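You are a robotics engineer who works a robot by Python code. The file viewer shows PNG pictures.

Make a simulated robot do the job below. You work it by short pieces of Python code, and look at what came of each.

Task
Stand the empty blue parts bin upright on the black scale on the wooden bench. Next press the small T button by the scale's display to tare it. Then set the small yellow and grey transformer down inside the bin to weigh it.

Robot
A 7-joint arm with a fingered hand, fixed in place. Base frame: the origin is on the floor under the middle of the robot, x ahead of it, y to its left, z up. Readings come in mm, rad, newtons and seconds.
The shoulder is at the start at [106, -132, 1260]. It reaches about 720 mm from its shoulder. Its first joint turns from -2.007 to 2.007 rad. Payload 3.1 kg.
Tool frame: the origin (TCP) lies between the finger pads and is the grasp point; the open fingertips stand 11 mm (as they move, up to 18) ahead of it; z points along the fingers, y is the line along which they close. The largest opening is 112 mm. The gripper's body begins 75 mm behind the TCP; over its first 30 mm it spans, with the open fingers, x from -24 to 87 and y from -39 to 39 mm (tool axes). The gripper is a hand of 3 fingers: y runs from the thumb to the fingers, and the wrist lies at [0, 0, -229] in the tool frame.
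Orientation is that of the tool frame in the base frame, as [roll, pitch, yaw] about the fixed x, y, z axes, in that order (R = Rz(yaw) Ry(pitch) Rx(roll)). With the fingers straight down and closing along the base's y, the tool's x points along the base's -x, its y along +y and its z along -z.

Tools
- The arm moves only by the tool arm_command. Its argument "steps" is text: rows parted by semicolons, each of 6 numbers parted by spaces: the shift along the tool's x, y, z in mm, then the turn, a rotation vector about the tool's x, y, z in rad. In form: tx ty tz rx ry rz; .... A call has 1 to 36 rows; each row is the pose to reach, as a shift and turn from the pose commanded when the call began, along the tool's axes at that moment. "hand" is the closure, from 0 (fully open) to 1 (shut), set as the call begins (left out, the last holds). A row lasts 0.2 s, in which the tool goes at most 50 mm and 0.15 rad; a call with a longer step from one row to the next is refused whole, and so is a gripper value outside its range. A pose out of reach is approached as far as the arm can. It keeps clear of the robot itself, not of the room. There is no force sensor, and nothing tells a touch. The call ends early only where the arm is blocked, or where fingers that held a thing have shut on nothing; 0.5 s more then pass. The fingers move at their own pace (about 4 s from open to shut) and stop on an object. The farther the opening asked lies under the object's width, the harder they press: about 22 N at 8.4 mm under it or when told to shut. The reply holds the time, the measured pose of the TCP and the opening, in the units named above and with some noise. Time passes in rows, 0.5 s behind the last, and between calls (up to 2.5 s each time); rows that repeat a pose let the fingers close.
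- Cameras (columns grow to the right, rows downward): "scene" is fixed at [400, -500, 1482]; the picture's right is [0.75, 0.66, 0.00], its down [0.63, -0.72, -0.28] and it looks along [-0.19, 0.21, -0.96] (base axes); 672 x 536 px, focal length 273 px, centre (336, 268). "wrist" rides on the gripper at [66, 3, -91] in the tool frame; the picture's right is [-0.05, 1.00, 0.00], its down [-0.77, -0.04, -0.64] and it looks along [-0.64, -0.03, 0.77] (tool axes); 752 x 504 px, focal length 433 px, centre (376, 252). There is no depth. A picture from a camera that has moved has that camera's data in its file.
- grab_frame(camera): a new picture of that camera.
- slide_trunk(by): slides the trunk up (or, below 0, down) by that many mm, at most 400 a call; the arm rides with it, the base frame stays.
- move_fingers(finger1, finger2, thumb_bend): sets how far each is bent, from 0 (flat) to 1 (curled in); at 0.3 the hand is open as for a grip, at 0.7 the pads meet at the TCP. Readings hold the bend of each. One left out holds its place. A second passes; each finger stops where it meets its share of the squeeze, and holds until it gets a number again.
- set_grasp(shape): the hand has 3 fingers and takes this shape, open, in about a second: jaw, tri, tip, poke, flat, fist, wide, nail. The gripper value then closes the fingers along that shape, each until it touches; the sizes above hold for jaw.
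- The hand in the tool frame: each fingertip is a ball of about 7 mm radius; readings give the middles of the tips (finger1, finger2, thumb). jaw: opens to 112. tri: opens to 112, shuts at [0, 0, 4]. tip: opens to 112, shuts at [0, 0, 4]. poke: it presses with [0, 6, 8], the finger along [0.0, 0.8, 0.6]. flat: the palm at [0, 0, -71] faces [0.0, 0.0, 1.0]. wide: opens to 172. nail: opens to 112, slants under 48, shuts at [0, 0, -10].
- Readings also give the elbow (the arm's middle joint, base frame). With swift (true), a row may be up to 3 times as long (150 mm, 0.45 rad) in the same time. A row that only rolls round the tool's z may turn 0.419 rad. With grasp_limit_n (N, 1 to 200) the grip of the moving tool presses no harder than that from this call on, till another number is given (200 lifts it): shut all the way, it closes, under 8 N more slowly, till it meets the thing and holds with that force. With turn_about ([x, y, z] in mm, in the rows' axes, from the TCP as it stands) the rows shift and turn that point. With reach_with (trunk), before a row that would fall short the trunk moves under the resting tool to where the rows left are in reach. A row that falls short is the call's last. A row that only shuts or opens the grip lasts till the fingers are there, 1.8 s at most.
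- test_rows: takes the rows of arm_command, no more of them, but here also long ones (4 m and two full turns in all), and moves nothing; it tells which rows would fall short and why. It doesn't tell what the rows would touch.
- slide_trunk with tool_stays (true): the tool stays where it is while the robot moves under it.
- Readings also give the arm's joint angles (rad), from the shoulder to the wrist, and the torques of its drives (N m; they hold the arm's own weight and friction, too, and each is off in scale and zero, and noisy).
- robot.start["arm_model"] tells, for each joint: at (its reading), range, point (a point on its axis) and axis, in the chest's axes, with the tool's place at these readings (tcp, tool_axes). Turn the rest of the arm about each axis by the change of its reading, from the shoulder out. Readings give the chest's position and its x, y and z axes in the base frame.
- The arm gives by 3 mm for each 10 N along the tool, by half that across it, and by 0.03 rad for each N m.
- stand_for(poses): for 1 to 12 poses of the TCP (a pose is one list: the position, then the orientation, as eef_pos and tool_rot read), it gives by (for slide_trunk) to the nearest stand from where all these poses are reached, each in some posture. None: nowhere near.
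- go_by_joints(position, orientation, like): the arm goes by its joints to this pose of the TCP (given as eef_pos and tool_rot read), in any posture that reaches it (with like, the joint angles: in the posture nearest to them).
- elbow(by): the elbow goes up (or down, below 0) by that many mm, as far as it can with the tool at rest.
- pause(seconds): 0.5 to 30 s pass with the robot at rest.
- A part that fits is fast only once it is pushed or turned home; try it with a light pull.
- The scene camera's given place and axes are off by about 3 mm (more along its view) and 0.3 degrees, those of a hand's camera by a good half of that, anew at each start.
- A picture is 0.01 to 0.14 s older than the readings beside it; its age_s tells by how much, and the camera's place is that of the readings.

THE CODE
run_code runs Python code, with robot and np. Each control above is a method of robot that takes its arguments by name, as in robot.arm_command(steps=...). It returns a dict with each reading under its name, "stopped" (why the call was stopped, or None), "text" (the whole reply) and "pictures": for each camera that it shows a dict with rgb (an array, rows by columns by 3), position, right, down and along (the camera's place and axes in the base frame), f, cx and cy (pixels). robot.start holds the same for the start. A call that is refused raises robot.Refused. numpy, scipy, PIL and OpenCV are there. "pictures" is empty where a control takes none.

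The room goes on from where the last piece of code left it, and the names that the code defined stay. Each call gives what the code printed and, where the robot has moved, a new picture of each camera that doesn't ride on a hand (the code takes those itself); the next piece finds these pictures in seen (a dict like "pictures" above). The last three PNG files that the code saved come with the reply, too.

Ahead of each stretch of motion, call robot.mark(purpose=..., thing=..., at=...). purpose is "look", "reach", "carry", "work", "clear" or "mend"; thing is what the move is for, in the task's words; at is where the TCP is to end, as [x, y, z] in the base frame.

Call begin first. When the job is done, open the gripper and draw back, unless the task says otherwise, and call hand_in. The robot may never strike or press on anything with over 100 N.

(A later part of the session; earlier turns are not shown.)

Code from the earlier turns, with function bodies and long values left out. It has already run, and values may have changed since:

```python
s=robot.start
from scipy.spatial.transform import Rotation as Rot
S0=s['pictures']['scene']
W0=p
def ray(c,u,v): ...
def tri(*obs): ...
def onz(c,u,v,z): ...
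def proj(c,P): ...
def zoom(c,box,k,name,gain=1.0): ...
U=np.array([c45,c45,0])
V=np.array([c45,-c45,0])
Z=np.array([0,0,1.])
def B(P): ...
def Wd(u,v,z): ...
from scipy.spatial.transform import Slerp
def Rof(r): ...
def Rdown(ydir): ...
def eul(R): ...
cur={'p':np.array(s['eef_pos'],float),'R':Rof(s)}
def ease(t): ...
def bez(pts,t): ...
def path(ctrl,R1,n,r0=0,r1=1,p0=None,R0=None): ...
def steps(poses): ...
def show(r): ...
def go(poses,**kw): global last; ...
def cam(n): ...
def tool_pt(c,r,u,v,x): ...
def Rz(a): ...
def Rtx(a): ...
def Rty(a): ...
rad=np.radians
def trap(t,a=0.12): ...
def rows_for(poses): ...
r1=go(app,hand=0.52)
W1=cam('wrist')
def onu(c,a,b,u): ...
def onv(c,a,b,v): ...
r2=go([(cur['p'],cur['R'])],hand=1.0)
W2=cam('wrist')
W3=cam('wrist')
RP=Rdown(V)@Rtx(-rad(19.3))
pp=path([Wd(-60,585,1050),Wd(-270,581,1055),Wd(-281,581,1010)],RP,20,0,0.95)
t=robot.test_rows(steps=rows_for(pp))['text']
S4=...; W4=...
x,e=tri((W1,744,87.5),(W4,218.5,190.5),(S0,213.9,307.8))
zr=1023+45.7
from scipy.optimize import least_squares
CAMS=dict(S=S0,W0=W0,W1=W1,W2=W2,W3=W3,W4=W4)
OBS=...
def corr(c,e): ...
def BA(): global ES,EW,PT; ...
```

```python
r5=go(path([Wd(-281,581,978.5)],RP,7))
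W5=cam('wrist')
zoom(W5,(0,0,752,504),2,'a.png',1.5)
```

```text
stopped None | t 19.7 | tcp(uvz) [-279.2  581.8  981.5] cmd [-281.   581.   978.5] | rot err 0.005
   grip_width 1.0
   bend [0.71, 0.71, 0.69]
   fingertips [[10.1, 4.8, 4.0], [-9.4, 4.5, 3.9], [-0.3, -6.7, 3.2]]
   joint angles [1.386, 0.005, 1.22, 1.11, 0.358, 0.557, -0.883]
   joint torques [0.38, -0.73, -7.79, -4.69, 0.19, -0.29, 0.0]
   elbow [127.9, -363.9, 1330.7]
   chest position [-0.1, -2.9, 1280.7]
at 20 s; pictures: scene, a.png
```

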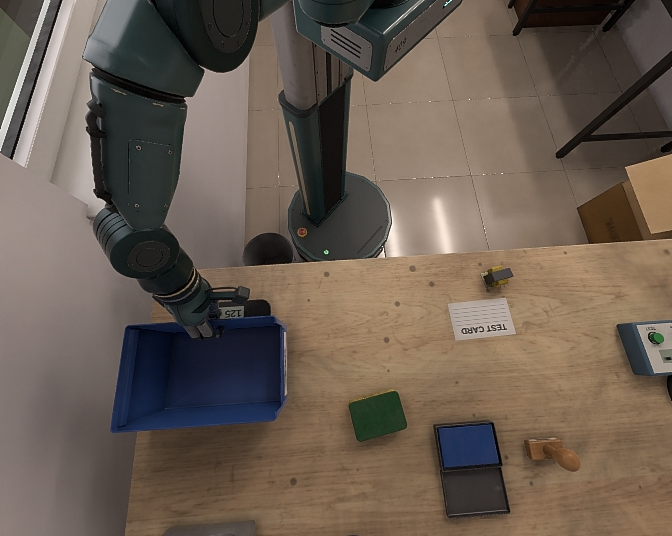

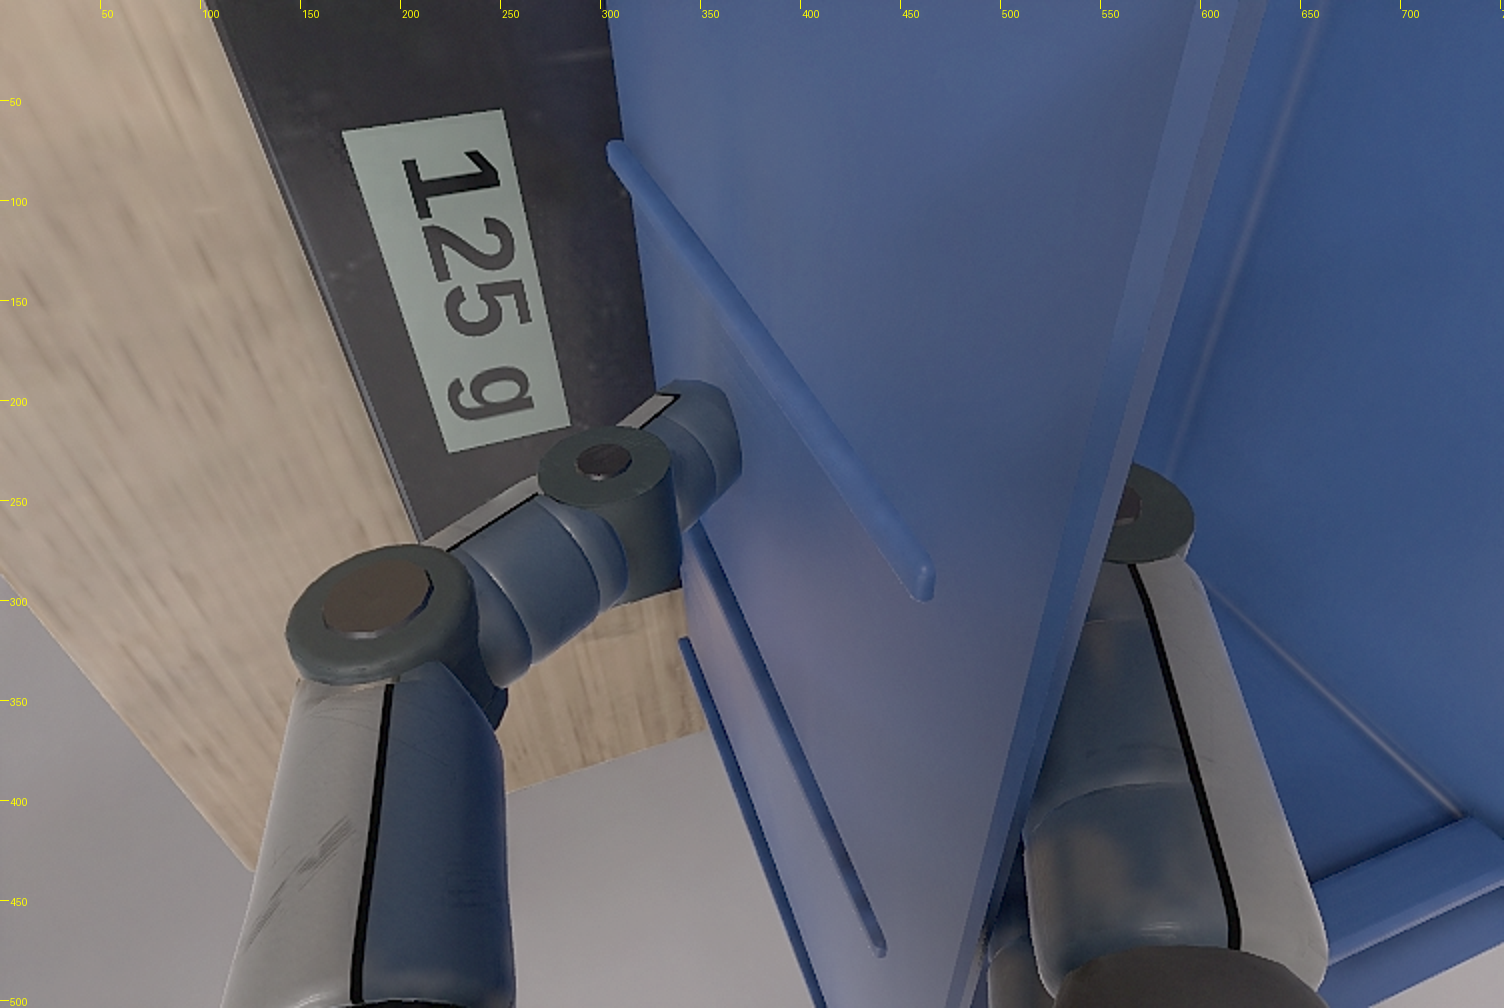

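```python
def tool_ray(c,r,u,v):
    o,d=ray(c,u,v);R=Rof(r);return R.T@(o-np.array(r['eef_pos'])),R.T@d
def tool_on(c,r,u,v,ax,val):
    o,d=tool_ray(c,r,u,v);return o+d*(val-o[ax])/d[ax]
Sc=corr(S0,ES)
print('shut thumb',[tool_pt(W2,r2,*q,10) for q in [(302,230),(189,298)]],'f1',tool_pt(W2,r2,553,250,20))
print('box2',[tool_on(Sc,r1,*q,1,y) for q,y in [((422.5,272.5),8),((438,264),8),((448,264.5),-8)]])
print('box2 S0',[tool_on(Sc,s,*q,1,y) for q,y in [((413,137),-8),((407,155),-8),((394.5,147),-8),((399,128),-8),((421,128),8),((407,120),8)]])
print('cambox',[tool_on(Sc,r1,*q,1,y) for q,y in [((437,376),11),((440.5,365.5),11),((450,393),11),((454,381),11),((463,392),-5),((467,380),-5)]])
print('body',[tool_on(Sc,r1,*q,1,0) for q in [(412,287),(412,327),(445,275),(457,269),(478,328),(490,330),(485,257),(525,234),(540,328)]])
CAMS['W5']=W5
for n,q in dict(NL=(224.5,226),NR=(171,65.7),FL=(285.5,212.7),FR=(251.3,54.5)).items(): OBS[n][1].append(('W5',*q))
BA()
```

```text
shut thumb [array([ 10. , -16.7, -12.6]), array([ 10. , -35.4, -33. ])] f1 [ 20.   29.9 -34.6]
box2 [array([-40.4,   8. , -89. ]), array([ -41.6,    8. , -119.3]), array([ -42.4,   -8. , -115.7])]
box2 S0 [array([ -47.1,   -8. , -117.8]), array([-47.8,  -8. , -91.1]), array([-30.3,  -8. , -90.3]), array([ -29.2,   -8. , -117.4]), array([ -46.2,    8. , -116.4]), array([ -28.3,    8. , -115.1])]
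cambox [array([ 75.3,  11. , -88.7]), array([ 64.2,  11. , -97.8]), array([  90.1,   11. , -105.8]), array([  78. ,   11. , -115.1]), array([  90.9,   -5. , -105.3]), array([  78.7,   -5. , -114.5])]
body [array([-31.5,   0. , -49.7]), array([ 19.5,   0. , -35.5]), array([ -29.7,    0. , -117.3]), array([ -30.8,   -0. , -137. ]), array([  30. ,    0. , -148.4]), array([  32.8,    0. , -161.7]), array([ -31.2,    0. , -174.3]), array([ -36. ,    0. , -215.5]), array([  34.8,   -0. , -207.2])]
c1 [175.4 562.8 900.7] [0.2 1.6 0.6]
c2 [302.5 558.9 900.6] [0.3 0.6]
c3 [305.5 634.4 900.6] [0.1 0.5]
c4 [177.8 638.9 900.6] [0.1 0.3]
k1 [ 68.9 556.1 900.6] [0.2 0.5 0.4 0.1 0.1]
k2 [112.5 480.  900.6] [0.1 0.2]
k3 [149.3 518.5 900.6] [0.2 0.5 0.3 0.1 0.4]
k4 [-77.  480.4 900.6] [0.1 0.2]
k5 [263.3 480.4 900.6] [0.3 0.5]
bc [-446.7  449.5  900.6] [0.1 0.2]
NL [-312.2  539.6  915.3] [0.1 0.2 0.3 0.3]
NR [-251.   539.8  915.3] [0.2 0.2 0.1]
FL [-312.3  564.2  915.3] [0.1 0.1 0. ]
FR [-251.1  564.3  915.3] [0.3 0.4 0.3]
T [-337.   551.9  917.5] [0.1 0.1]
t1 [264.8 509.6 934.2] [0.1 0.3]
t2 [304.6 502.1 934.2] [0.2 0.5]
t3 [308.  520.6 934.2] [0.1 0.3]
t4 [267.6 528.2 934.2] [0.1 0.2]
b 900.6 +- 1.9
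s 915.3 +- 2.3
t 934.2 +- 2.0
[1.  1.1 3.7] [-0.07, 0.22, -0.02] [ 0.   0.8 -0.7] [0.04, -0.03, -0.17]
at 20 s; pictures: none, as the robot has not moved
```

```python
def seg(a,b,ra,rb,n=6): return [list((1-t)*np.array(a,float)+t*np.array(b,float))+[(1-t)*ra+t*rb] for t in np.linspace(0,1,n)]
def fing(x,sg,ty):
    k=[7,35,63]
    m=(np.interp(ty,k,[34,48,48]),np.interp(ty,k,[-33.5,-37,-38]));d=(np.interp(ty,k,[16.5,40,57]),np.interp(ty,k,[-12.5,-11,-15]))
    return seg((x,sg*28,-80),(x,sg*m[0],m[1]),11,10)+seg((x,sg*m[0],m[1]),(x,sg*d[0],d[1]),10,9,4)+seg((x,sg*d[0],d[1]),(x,sg*ty,4),9,7,4)
BODY=[]
for y in (-15,0,15): BODY+=seg((0,y,-90),(0,y,-116),24,24,4)
BODY+=seg((0,0,-118),(0,0,-175),31,33)+seg((0,0,-180),(0,0,-229),35,48)
BODY+=seg((-39,0,-95),(-39,0,-112),13,13,3)+seg((72,3,-95),(81,3,-107),14,14,3)+seg((30,0,-115),(70,3,-105),8,8)
def hand(op): ty=op/2+7;return np.array(BODY+fing(0,-1,ty)+fing(10,1,ty)+fing(-10,1,ty))
def binboxes(u0=-390,u1=-158,v0=578.7,v1=726,z0=915,lip=68):
    bx=[]
    for i in range(4):
        a=z0+123*i/4;b=z0+123*(i+1)/4;t=4.5*(1-(i+.5)/4)
        bx+=[('near',(u0,v0,a),(u1,v0+t+3,b)),('far',(u0,v1-t-3,a),(u1,v1,b))]
    bx+=[('back',(u0,v0,z0),(u0+5,v1,z0+123)),('lip',(u1-6,v0,z0),(u1,v1,z0+lip)),('flN',(u1-4,v0,z0),(u1,v0+12,z0+123)),('flF',(u1-4,v1-12,z0),(u1,v1,z0+123))]
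    return bx
BOX=binboxes()
MB=np.array([U,V,Z])
def clear(P,R,H,boxes=None):
    Q=(P+H[:,:3]@R.T)@MB.T;out={}
    for n,lo,hi in (boxes or BOX):
        d=np.linalg.norm(np.maximum(0,np.maximum(np.array(lo)-Q,Q-np.array(hi))),axis=1)-H[:,3]
        out[n]=min(out.get(n,1e9),round(float(d.min()),1))
    return out
def wreach(P,R): w=B(P-229*R[:,2]);return round(float(np.hypot(w[0]-42,w[1]-42)),1),round(float(w[2]))
RT=Rdown(U)@Rty(-rad(28))
print([B(RT[:,i]*100) for i in range(3)],wreach(Wd(-337,550,921),RT))
up=path([Wd(-281,580,1075),Wd(-281,580,1100),Wd(-290,540,1095),Wd(-315,505,1050)],RT,22,0.3,1.0)
# roll with a flat speed profile so that each row stays within the limit
sl=Slerp([0,1],Rot.from_matrix([cur['R'],RT]))
up=[(P,sl(float(np.clip(trap(np.clip(((i+1)/22-0.33)/0.67,0,1),0.2),0,1))).as_matrix()) for i,(P,R) in enumerate(up)]
print(steps(up));print([min(clear(P,R,hand(38)).values()) for P,R in up])
print(robot.test_rows(steps=rows_for(up+[(Wd(-337,550,919),RT)]))['text'])
```

```text
[array([ -0. , -88.3, -46.9]), array([100.,   0.,   0.]), array([ -0. ,  46.9, -88.3])] (551.4, 1123)
(np.float64(13.243884761595266), 0.1336965243492611)
[5.0, 7.2, 9.6, 13.9, 14.2, 14.4, 14.7, 15.2, 16.0, 18.7, 27.1, 38.9, 42.4, 42.9, 42.6, 42.3, 43.8, 46.7, 50.4, 54.0, 56.5, 57.4]
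every row is in reach
fingertips at the last pose, as now bent (base frame): [[150.0, -619.0, 912.0], [163.0, -631.0, 921.0], [148.0, -632.0, 917.0]]
at 20 s; pictures: scene
```

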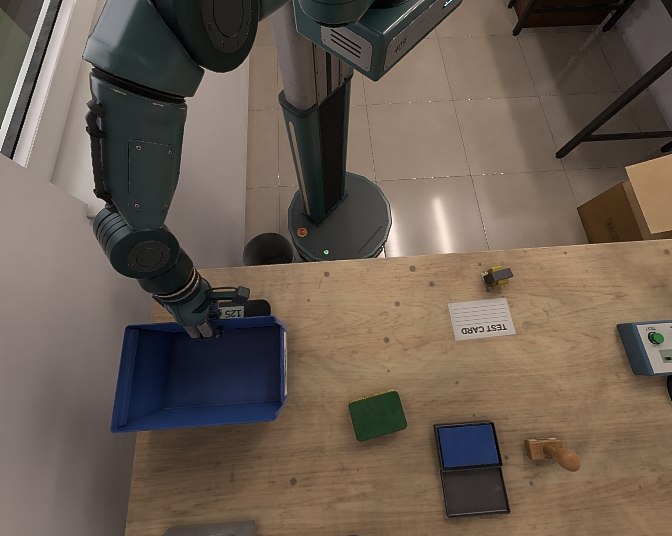

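```python
robot.mark(purpose='clear',thing='empty blue parts bin',at=[float(a) for a in up[-1][0]])
r6=go([(cur['p'],cur['R'])],hand=0.66)
if r6['grip_width']>25:
    r6=go(up)
W6=cam('wrist');S6=cam('scene')
zoom(W6,(0,0,752,504),2,'a.png',1.5)
zoom(S6,(60,200,340,470),4,'b.png',1.6)
```

```text
stopped None | t 21.0 | tcp(uvz) [-278.2  581.6  979.3] cmd [-281.   581.   978.5] | rot err 0.004
   grip_width 38.7
   bend [0.57, 0.57, 0.56]
   fingertips [[10.2, 24.9, 3.6], [-10.7, 25.3, 4.7], [-0.3, -26.9, 2.8]]
   joint angles [1.386, 0.005, 1.223, 1.103, 0.356, 0.559, -0.883]
   joint torques [-0.1, -0.39, -6.83, -4.46, 0.03, -0.1, 0.05]
   elbow [124.0, -364.1, 1328.5]
   chest position [-0.2, -2.3, 1280.1]
stopped None | t 25.7 | tcp(uvz) [-313.3  505.2 1051.6] cmd [-315.  505. 1050.] | rot err 0.005
   grip_width 38.9
   bend [0.57, 0.57, 0.56]
   fingertips [[10.2, 24.9, 3.6], [-10.7, 25.3, 4.7], [-0.3, -26.9, 2.8]]
   joint angles [1.878, -0.426, 0.859, 1.597, 0.808, 0.412, -2.944]
   joint torques [-0.03, -0.05, -6.29, -4.33, 0.0, 0.04, 0.05]
   elbow [39.2, -331.7, 1410.0]
   chest position [-1.3, -1.9, 1279.9]
at 26 s; pictures: scene, a.png, b.png
```

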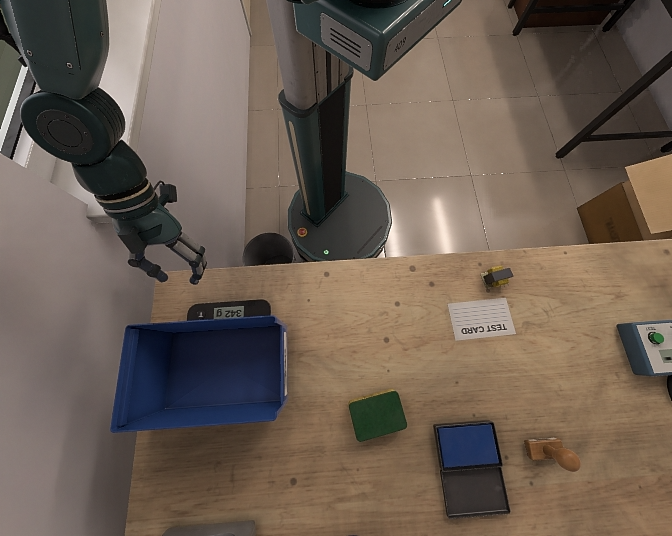

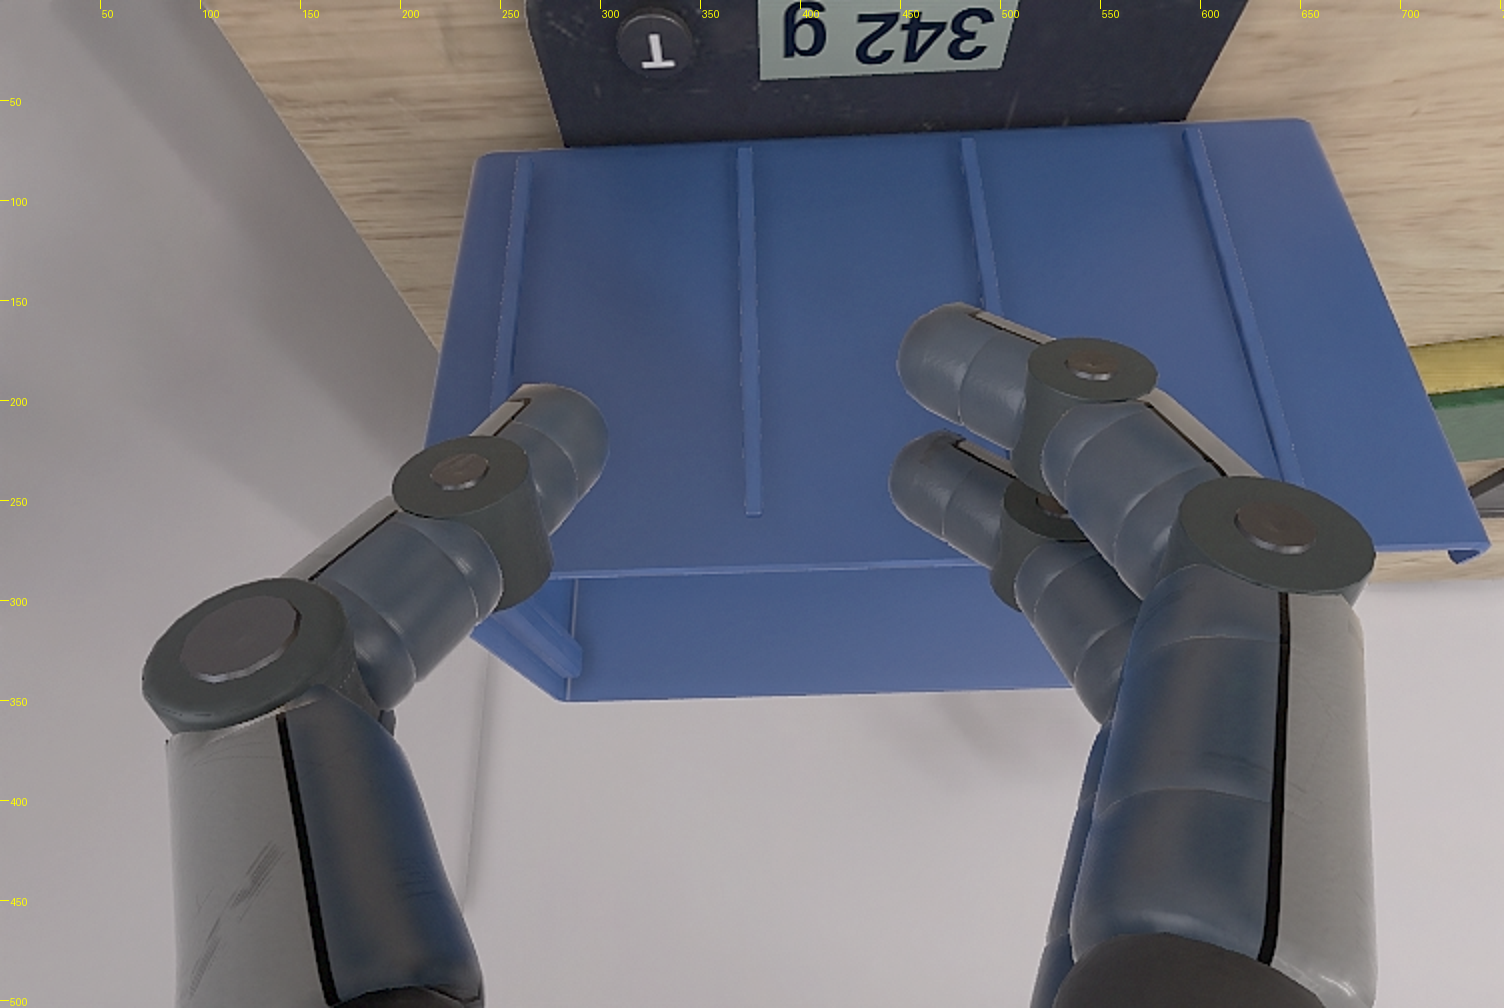

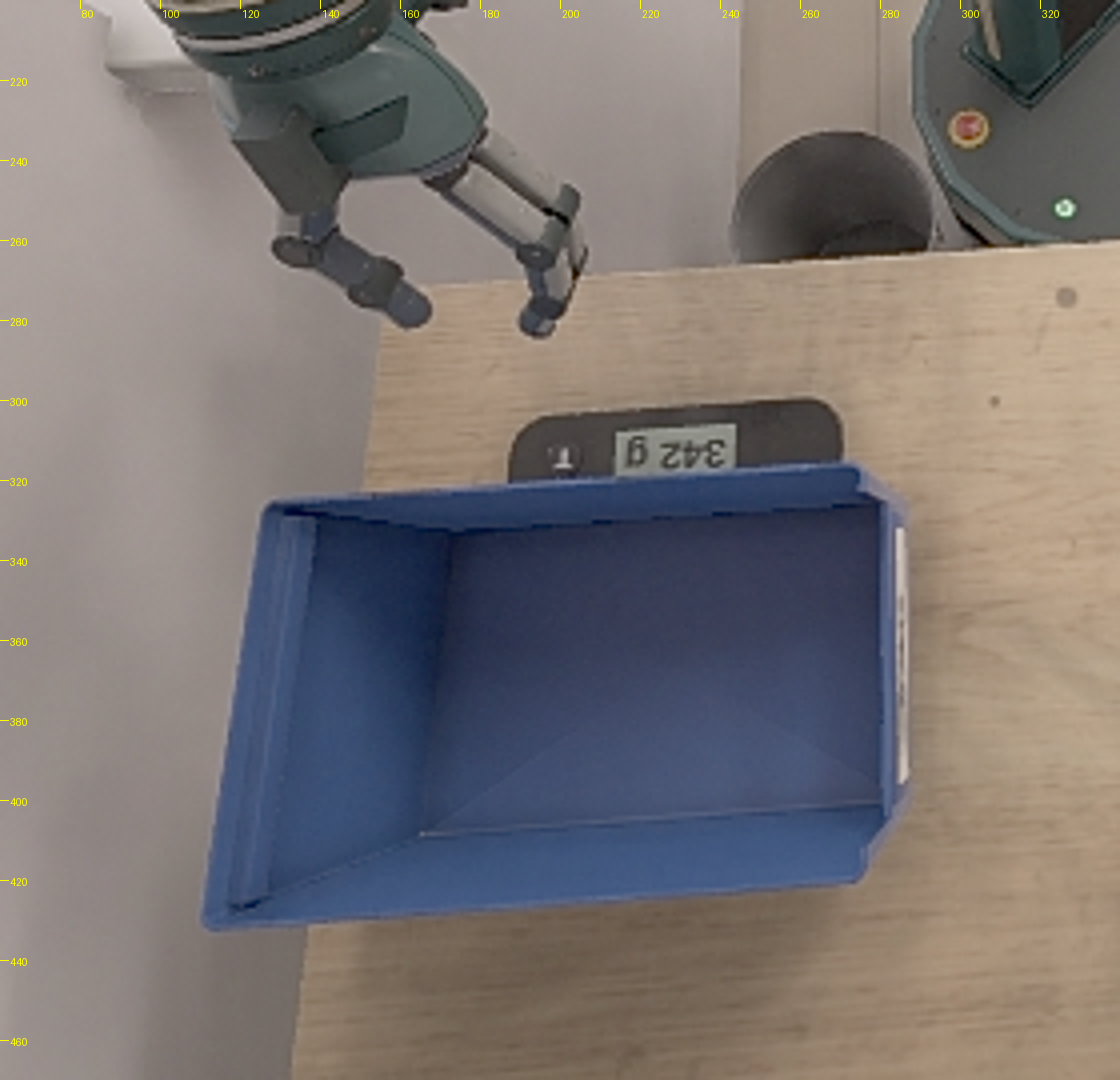

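```python
CAMS['W6']=W6
OBS['T'][1].append(('W6',327.5,24.5));OBS['FL'][1].append(('W6',380.3,39.5));OBS['FR'][1].append(('W6',501,33.8))
BA()
robot.mark(purpose='reach',thing='small T button',at=[float(a) for a in Wd(-337,549,929)])
r7=robot.set_grasp(shape='poke');show(r7);print(r7['text'])
W7=cam('wrist');S7=cam('scene')
zoom(W7,(0,0,752,504),2,'a.png',1.5)
zoom(S7,(100,170,260,330),6,'b.png',1.6)
zoom(W7,(290,0,390,60),10,'c.png',2.2)
```

```text
c1 [175.5 562.8 900.5] [0.2 1.6 0.6]
c2 [302.6 558.9 900.4] [0.3 0.6]
c3 [305.5 634.4 900.4] [0.1 0.5]
c4 [177.8 638.8 900.4] [0.1 0.3]
k1 [ 68.9 556.1 900.3] [0.2 0.6 0.3 0.1 0.2]
k2 [112.5 480.  900.4] [0.2 0.3]
k3 [149.4 518.5 900.4] [0.2 0.6 0.3 0.1 0.4]
k4 [-77.1 480.3 900.4] [0.1 0.1]
k5 [263.4 480.4 900.4] [0.3 0.5]
bc [-446.3  449.6  900.4] [0.1 0.1]
NL [-310.8  540.   916.9] [0.2 0.2 0.1 0.3]
NR [-250.3  540.1  916.9] [0.3 0.2 0. ]
FL [-310.9  564.3  916.9] [0.2 0.1 0.  0.3]
FR [-250.3  564.4  916.9] [0.3 0.4 0.3 0.1]
T [-335.7  552.2  919.1] [0.2 0.3 0.2]
t1 [264.8 509.6 934.1] [0.1 0.2]
t2 [304.6 502.  934.1] [0.2 0.5]
t3 [308.  520.6 934.1] [0.1 0.3]
t4 [267.6 528.1 934.1] [0.1 0.2]
b 900.4 +- 1.8
s 916.9 +- 1.6
t 934.1 +- 1.9
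[0.6 1.3 4.2] [-0.06, 0.27, -0.03] [ 0.1  0.7 -0.9] [0.04, -0.03, -0.14]
stopped None | t 27.3 | tcp(uvz) [-313.7  505.  1051.8] cmd [-315.  505. 1050.] | rot err 0.004
   grip_width 0.0
   bend [0.74, 0.75, 1.0]
   fingertips [[9.7, 11.4, -15.7], [-10.3, 9.8, -15.4], [0.3, 22.0, -11.7]]
   joint angles [1.878, -0.426, 0.859, 1.597, 0.806, 0.412, -2.943]
   joint torques [0.04, -0.39, -6.05, -4.1, 0.05, -0.02, 0.03]
   elbow [39.2, -331.7, 1410.0]
   chest position [-1.2, -1.9, 1279.9]
time_s: 27.3
eef_pos: [135.3, -578.9, 1051.8]
tool_rot: [3.139, 0.486, 2.354]
grip_width: 0.0
shape: poke
bend: [0.74, 0.75, 1.0]
fingertips: [[9.7, 11.4, -15.7], [-10.3, 9.8, -15.4], [0.3, 22.0, -11.7]]
joint angles: [1.878, -0.426, 0.859, 1.597, 0.806, 0.412, -2.943]
joint torques: [0.04, -0.39, -6.05, -4.1, 0.05, -0.02, 0.03]
elbow: [39.2, -331.7, 1410.0]
trunk travel left (down, up): [-857.0, 133.0]
chest position: [-1.2, -1.9, 1279.9]
chest axes: [[1.0, 0.0, 0.0011], [0.0, 1.0, 0.0019], [-0.0011, -0.0019, 1.0]]
at 27 s; pictures: scene, a.png, b.png, c.png
```

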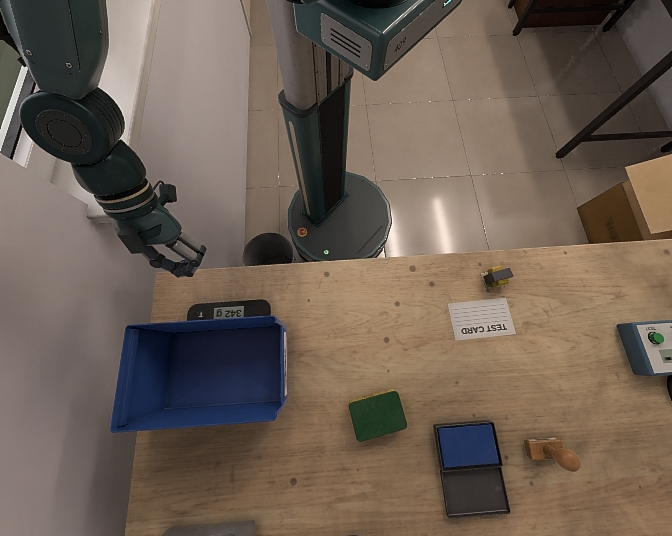

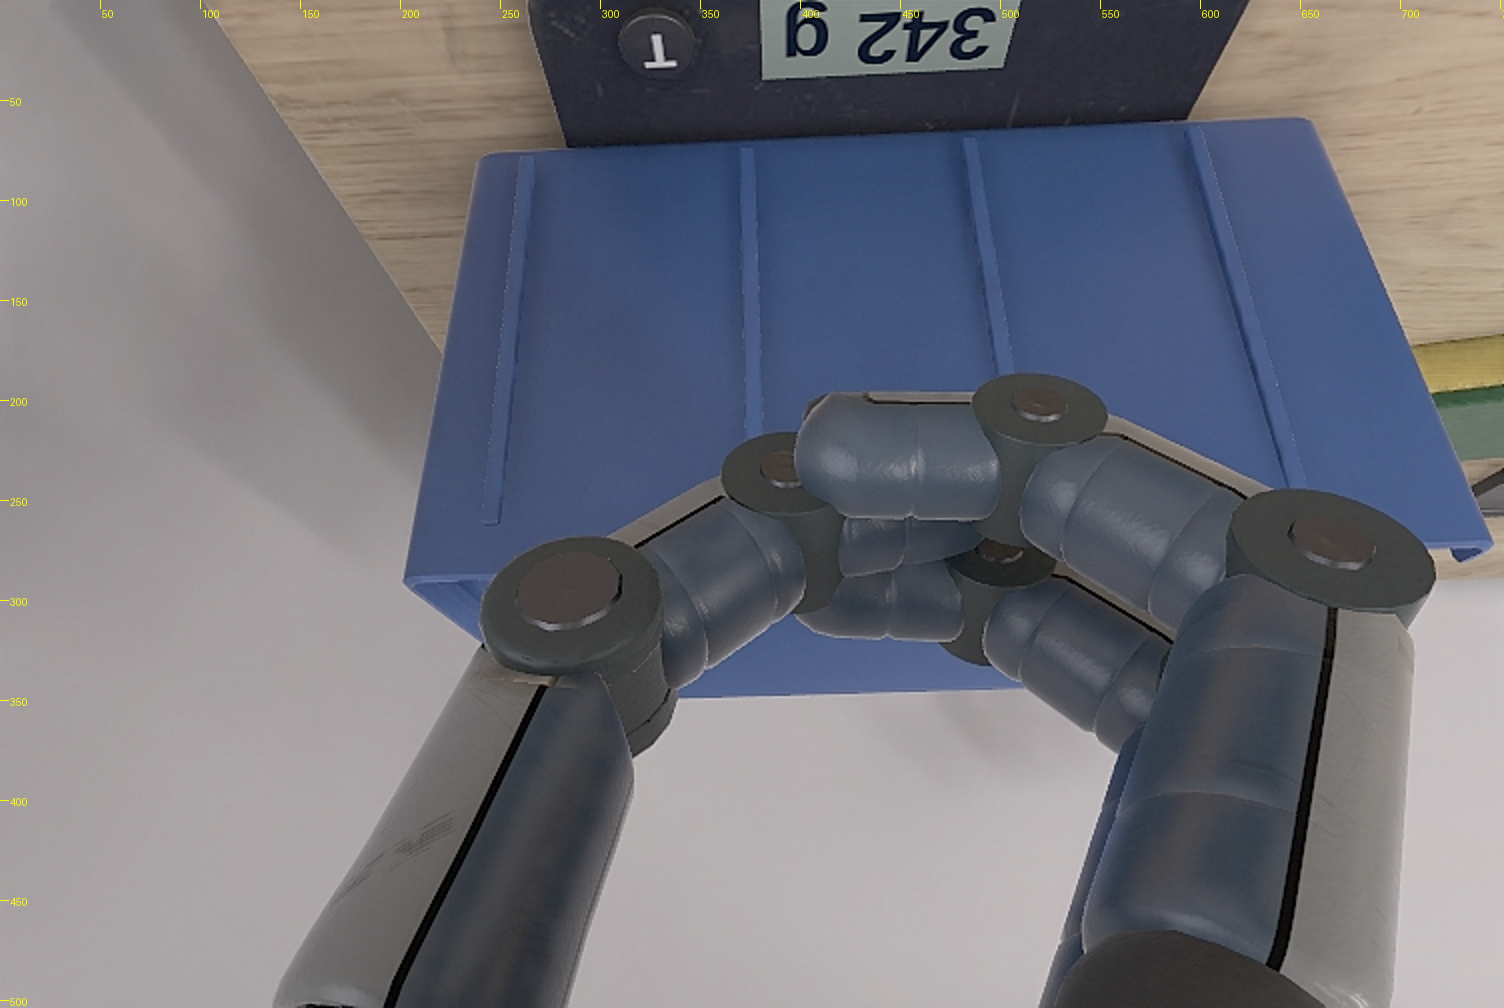

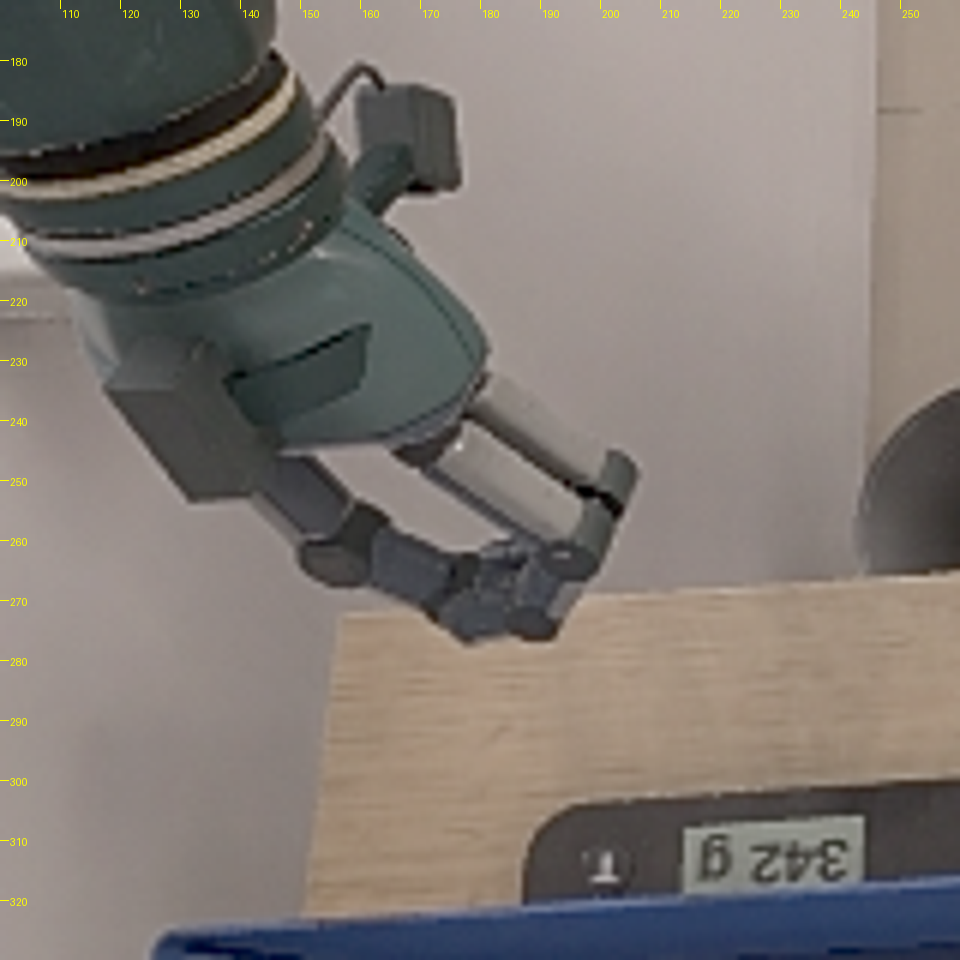

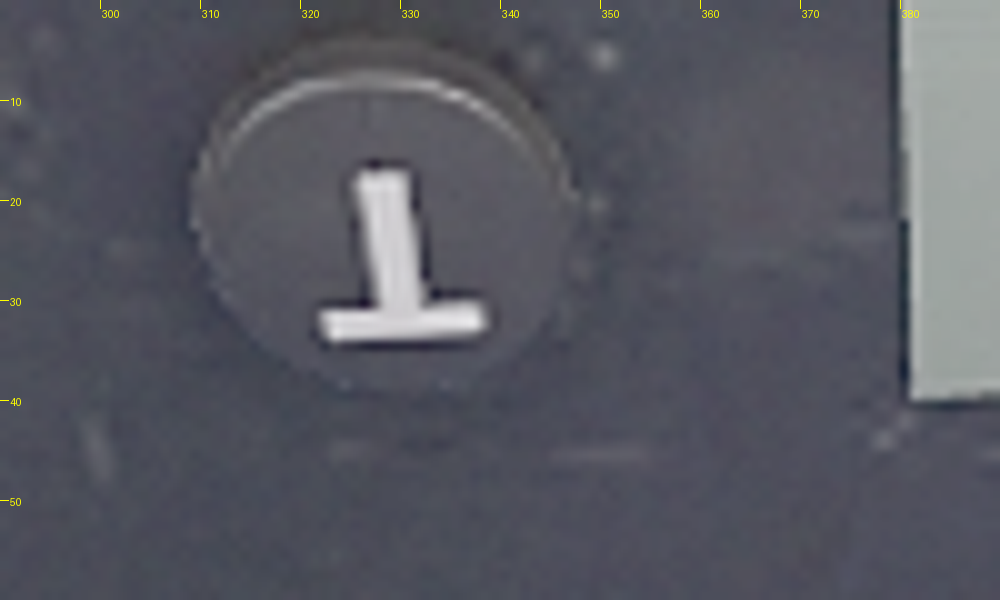

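```python
g=robot.grab_frame(camera='wrist');print({k:v for k,v in g.items() if k!='pictures'})
W8=g['pictures']['wrist']
zoom(W8,(0,0,752,504),2,'a.png',1.5)
t=robot.test_rows(steps='0 0 0 0 0 0');print({k:v for k,v in t.items() if k!='pictures'})
print('thumb',[tool_pt(W7,r7,*q,10) for q in [(394,234),(284,294)]],'f1',[tool_pt(W7,r7,*q,20) for q in [(520,201),(666,267)]])
```

```text
{'stopped': None, 'text': 'taken', 'taken': ''}
{'stopped': None, 'text': 'every row is in reach\nfingertips at the last pose, as now bent (base frame): [[133.0, -559.0, 1060.0], [144.0, -573.0, 1070.0], [148.0, -559.0, 1062.0]]', 'every row is in reach': '', 'fingertips at the last pose, as now bent (base frame)': [[133.0, -559.0, 1060.0], [144.0, -573.0, 1070.0], [148.0, -559.0, 1062.0]]}
thumb [array([ 10. ,   4.5, -14.4]), array([ 10. , -16.6, -31.6])] f1 [array([ 20. ,  28.8, -18.6]), array([ 20. ,  46.2, -38.6])]
at 27 s; pictures: scene, a.png
```

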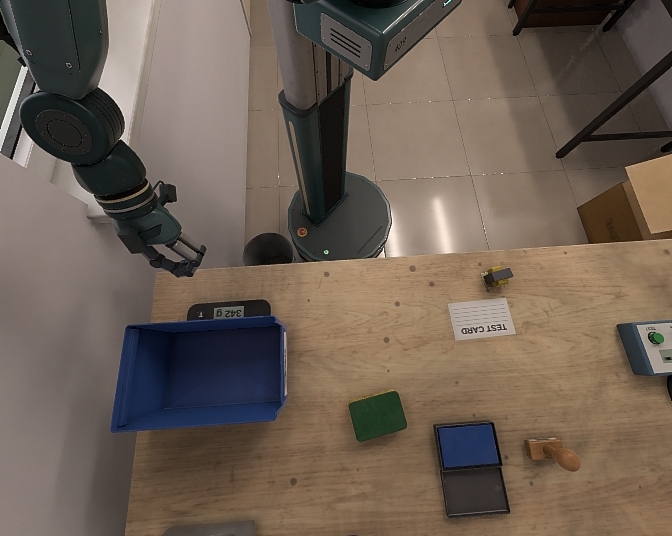

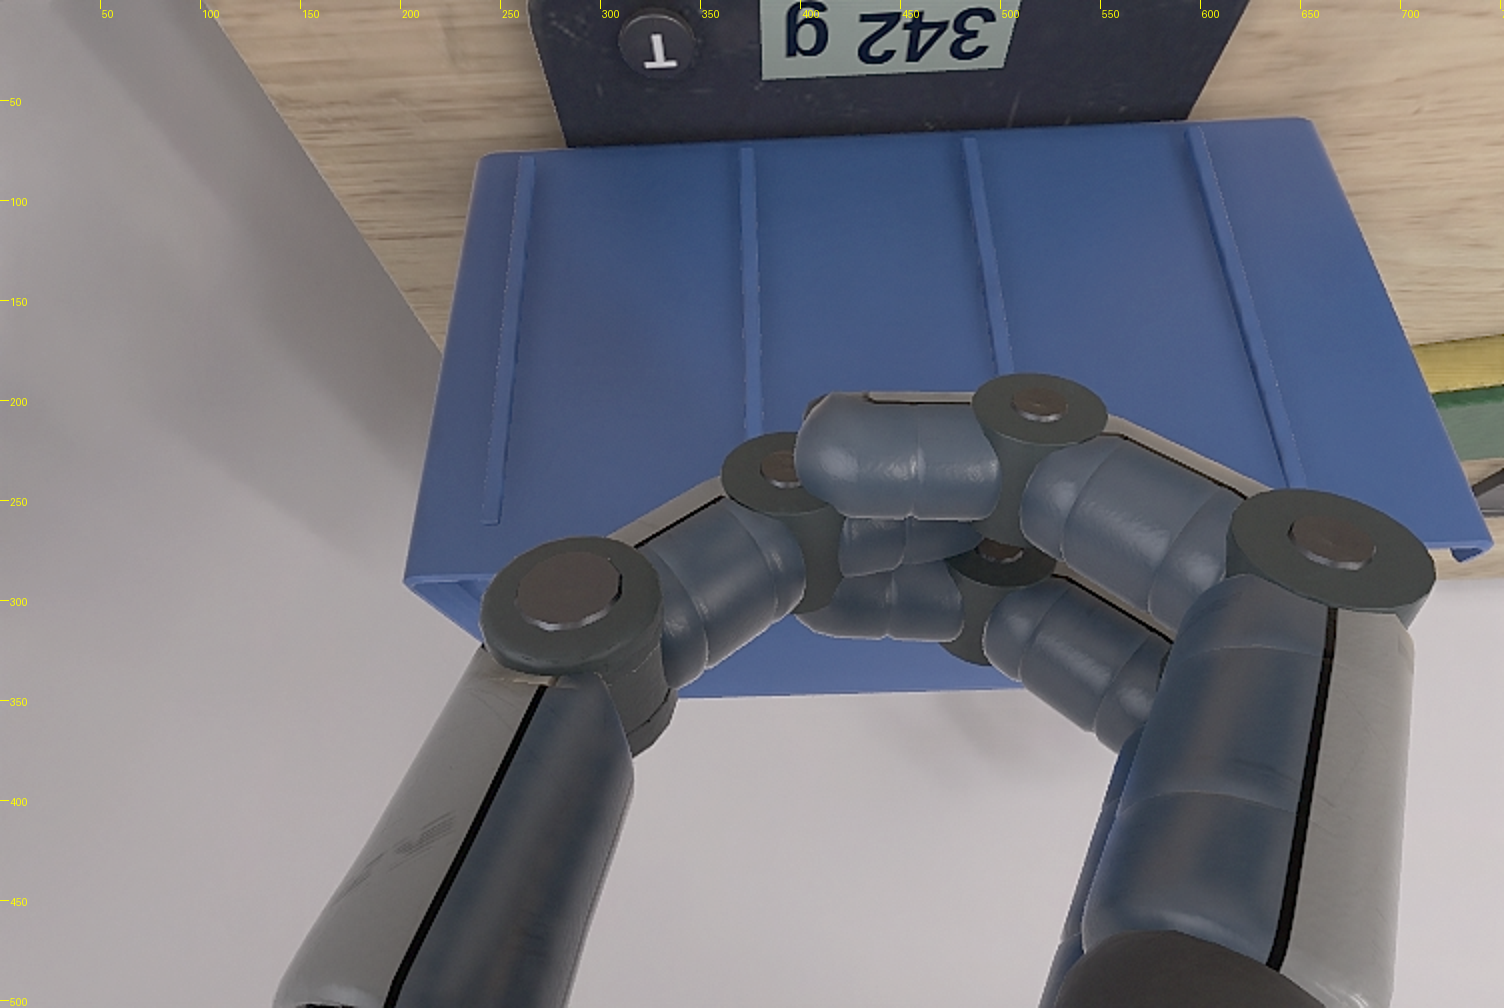

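```python
r8=robot.move_fingers(thumb_bend=0.6);show(r8)
W8=cam('wrist');S8=cam('scene')
zoom(W8,(0,0,752,504),2,'a.png',1.5)
zoom(S8,(100,170,260,330),6,'b.png',1.6)
Wc=corr(W7,EW)
print('button centre',B(onz(Wc,328.7,23,919)),'edge',B(onz(Wc,309.5,22,919)),B(onz(Wc,347.5,22,919)))
print('bin foot',B(onz(Wc,245,77,916)),B(onz(Wc,652,59,916)),'rim',B(onz(Wc,204,289,1039)),B(onz(Wc,745,271,1039)))
```

```text
stopped None | t 29.2 | tcp(uvz) [-313.3  505.4 1051.3] cmd [-315.  505. 1050.] | rot err 0.004
   grip_width 16.3
   bend [0.79, 0.79, 0.64]
   fingertips [[9.9, 9.5, -25.1], [-10.0, 9.0, -25.8], [0.3, -11.0, -2.6]]
   joint angles [1.878, -0.426, 0.86, 1.597, 0.808, 0.41, -2.943]
   joint torques [-0.09, -0.45, -5.94, -4.14, 0.08, -0.08, 0.01]
   elbow [39.2, -331.7, 1410.0]
   chest position [-1.2, -1.9, 1279.9]
button centre [-335.2  551.7  919. ] edge [-344.2  550.6  919. ] [-326.2  551.7  919. ]
bin foot [-386.9  585.5  916. ] [-163.6  587.2  916. ] rim [-394.   586.2 1039. ] [-156.2  587.4 1039. ]
at 29 s; pictures: scene, a.png, b.png
```

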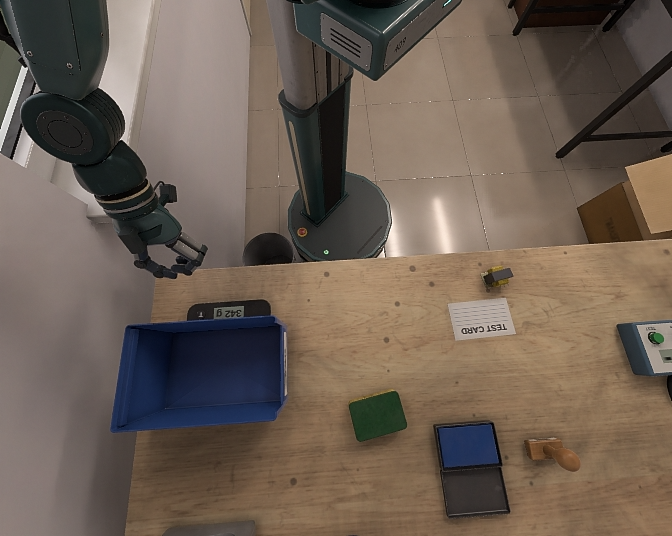

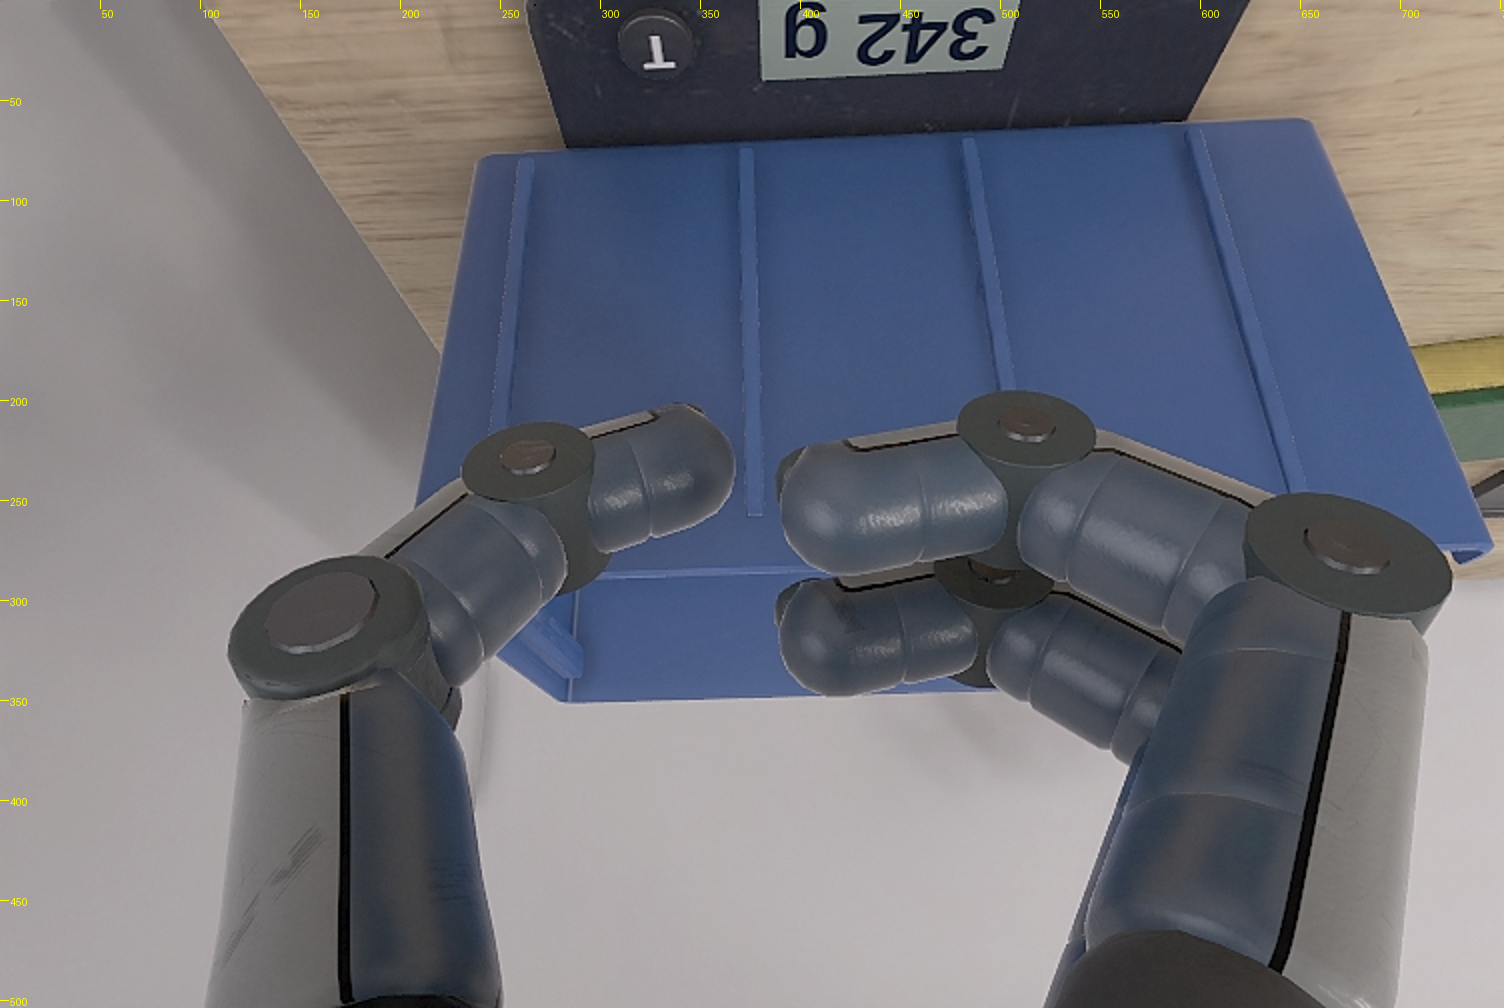

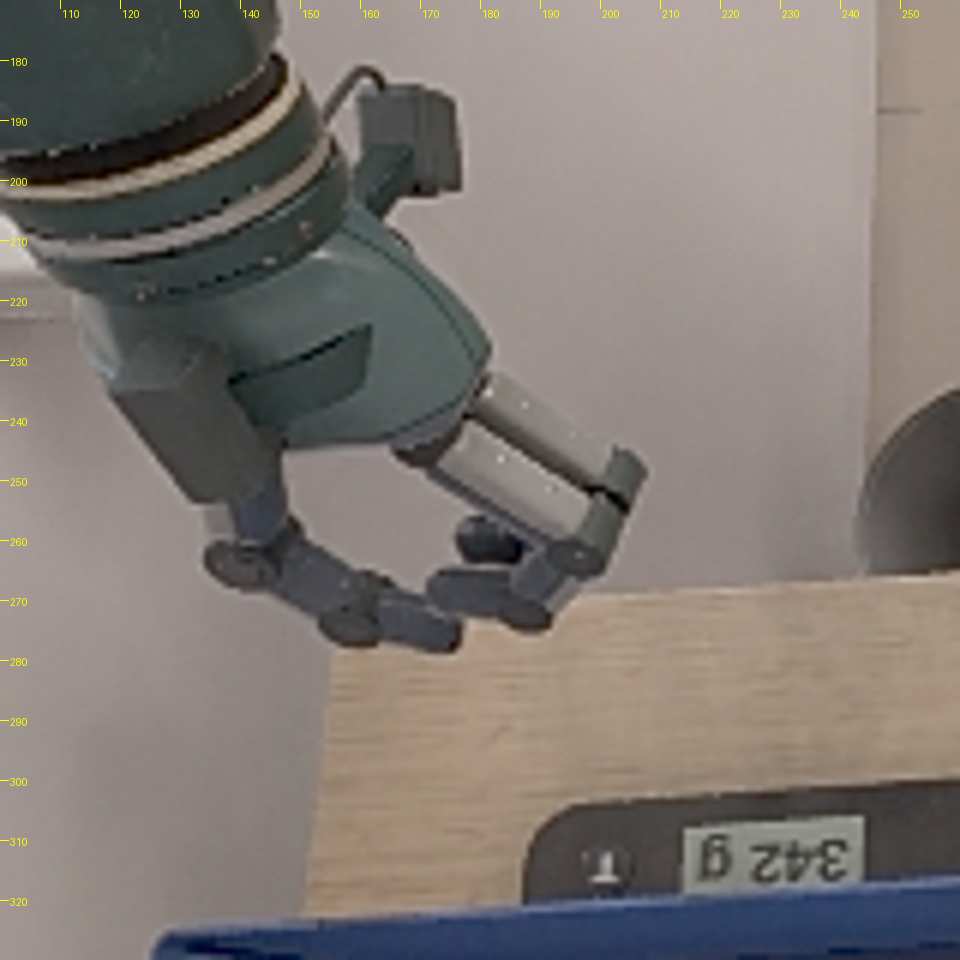

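```python
W8=cam('wrist')
zoom(W8,(0,0,752,504),2,'a.png',1.5)
t=robot.test_rows(steps='0 0 0 0 0 0')
ft=np.array(t['fingertips at the last pose, as now bent (base frame)']);print((ft-cur['p'])@cur['R'])
print('thumb',[tool_pt(W8,r8,*q,10) for q in [(263.5,227.5),(161,305)]],'f1',[tool_pt(W8,r8,*q,20) for q in [(513,211),(673,269)]])
```

```text
[[  9.1  12.4 -25.2]
 [-10.5  10.9 -26.1]
 [ -0.5  -8.9  -4.3]]
thumb [array([ 10. , -24.9, -10. ]), array([ 10. , -39.4, -33.3])] f1 [array([ 20. ,  26.6, -21.8]), array([ 20. ,  47. , -39.1])]
at 29 s; pictures: scene, a.png
```

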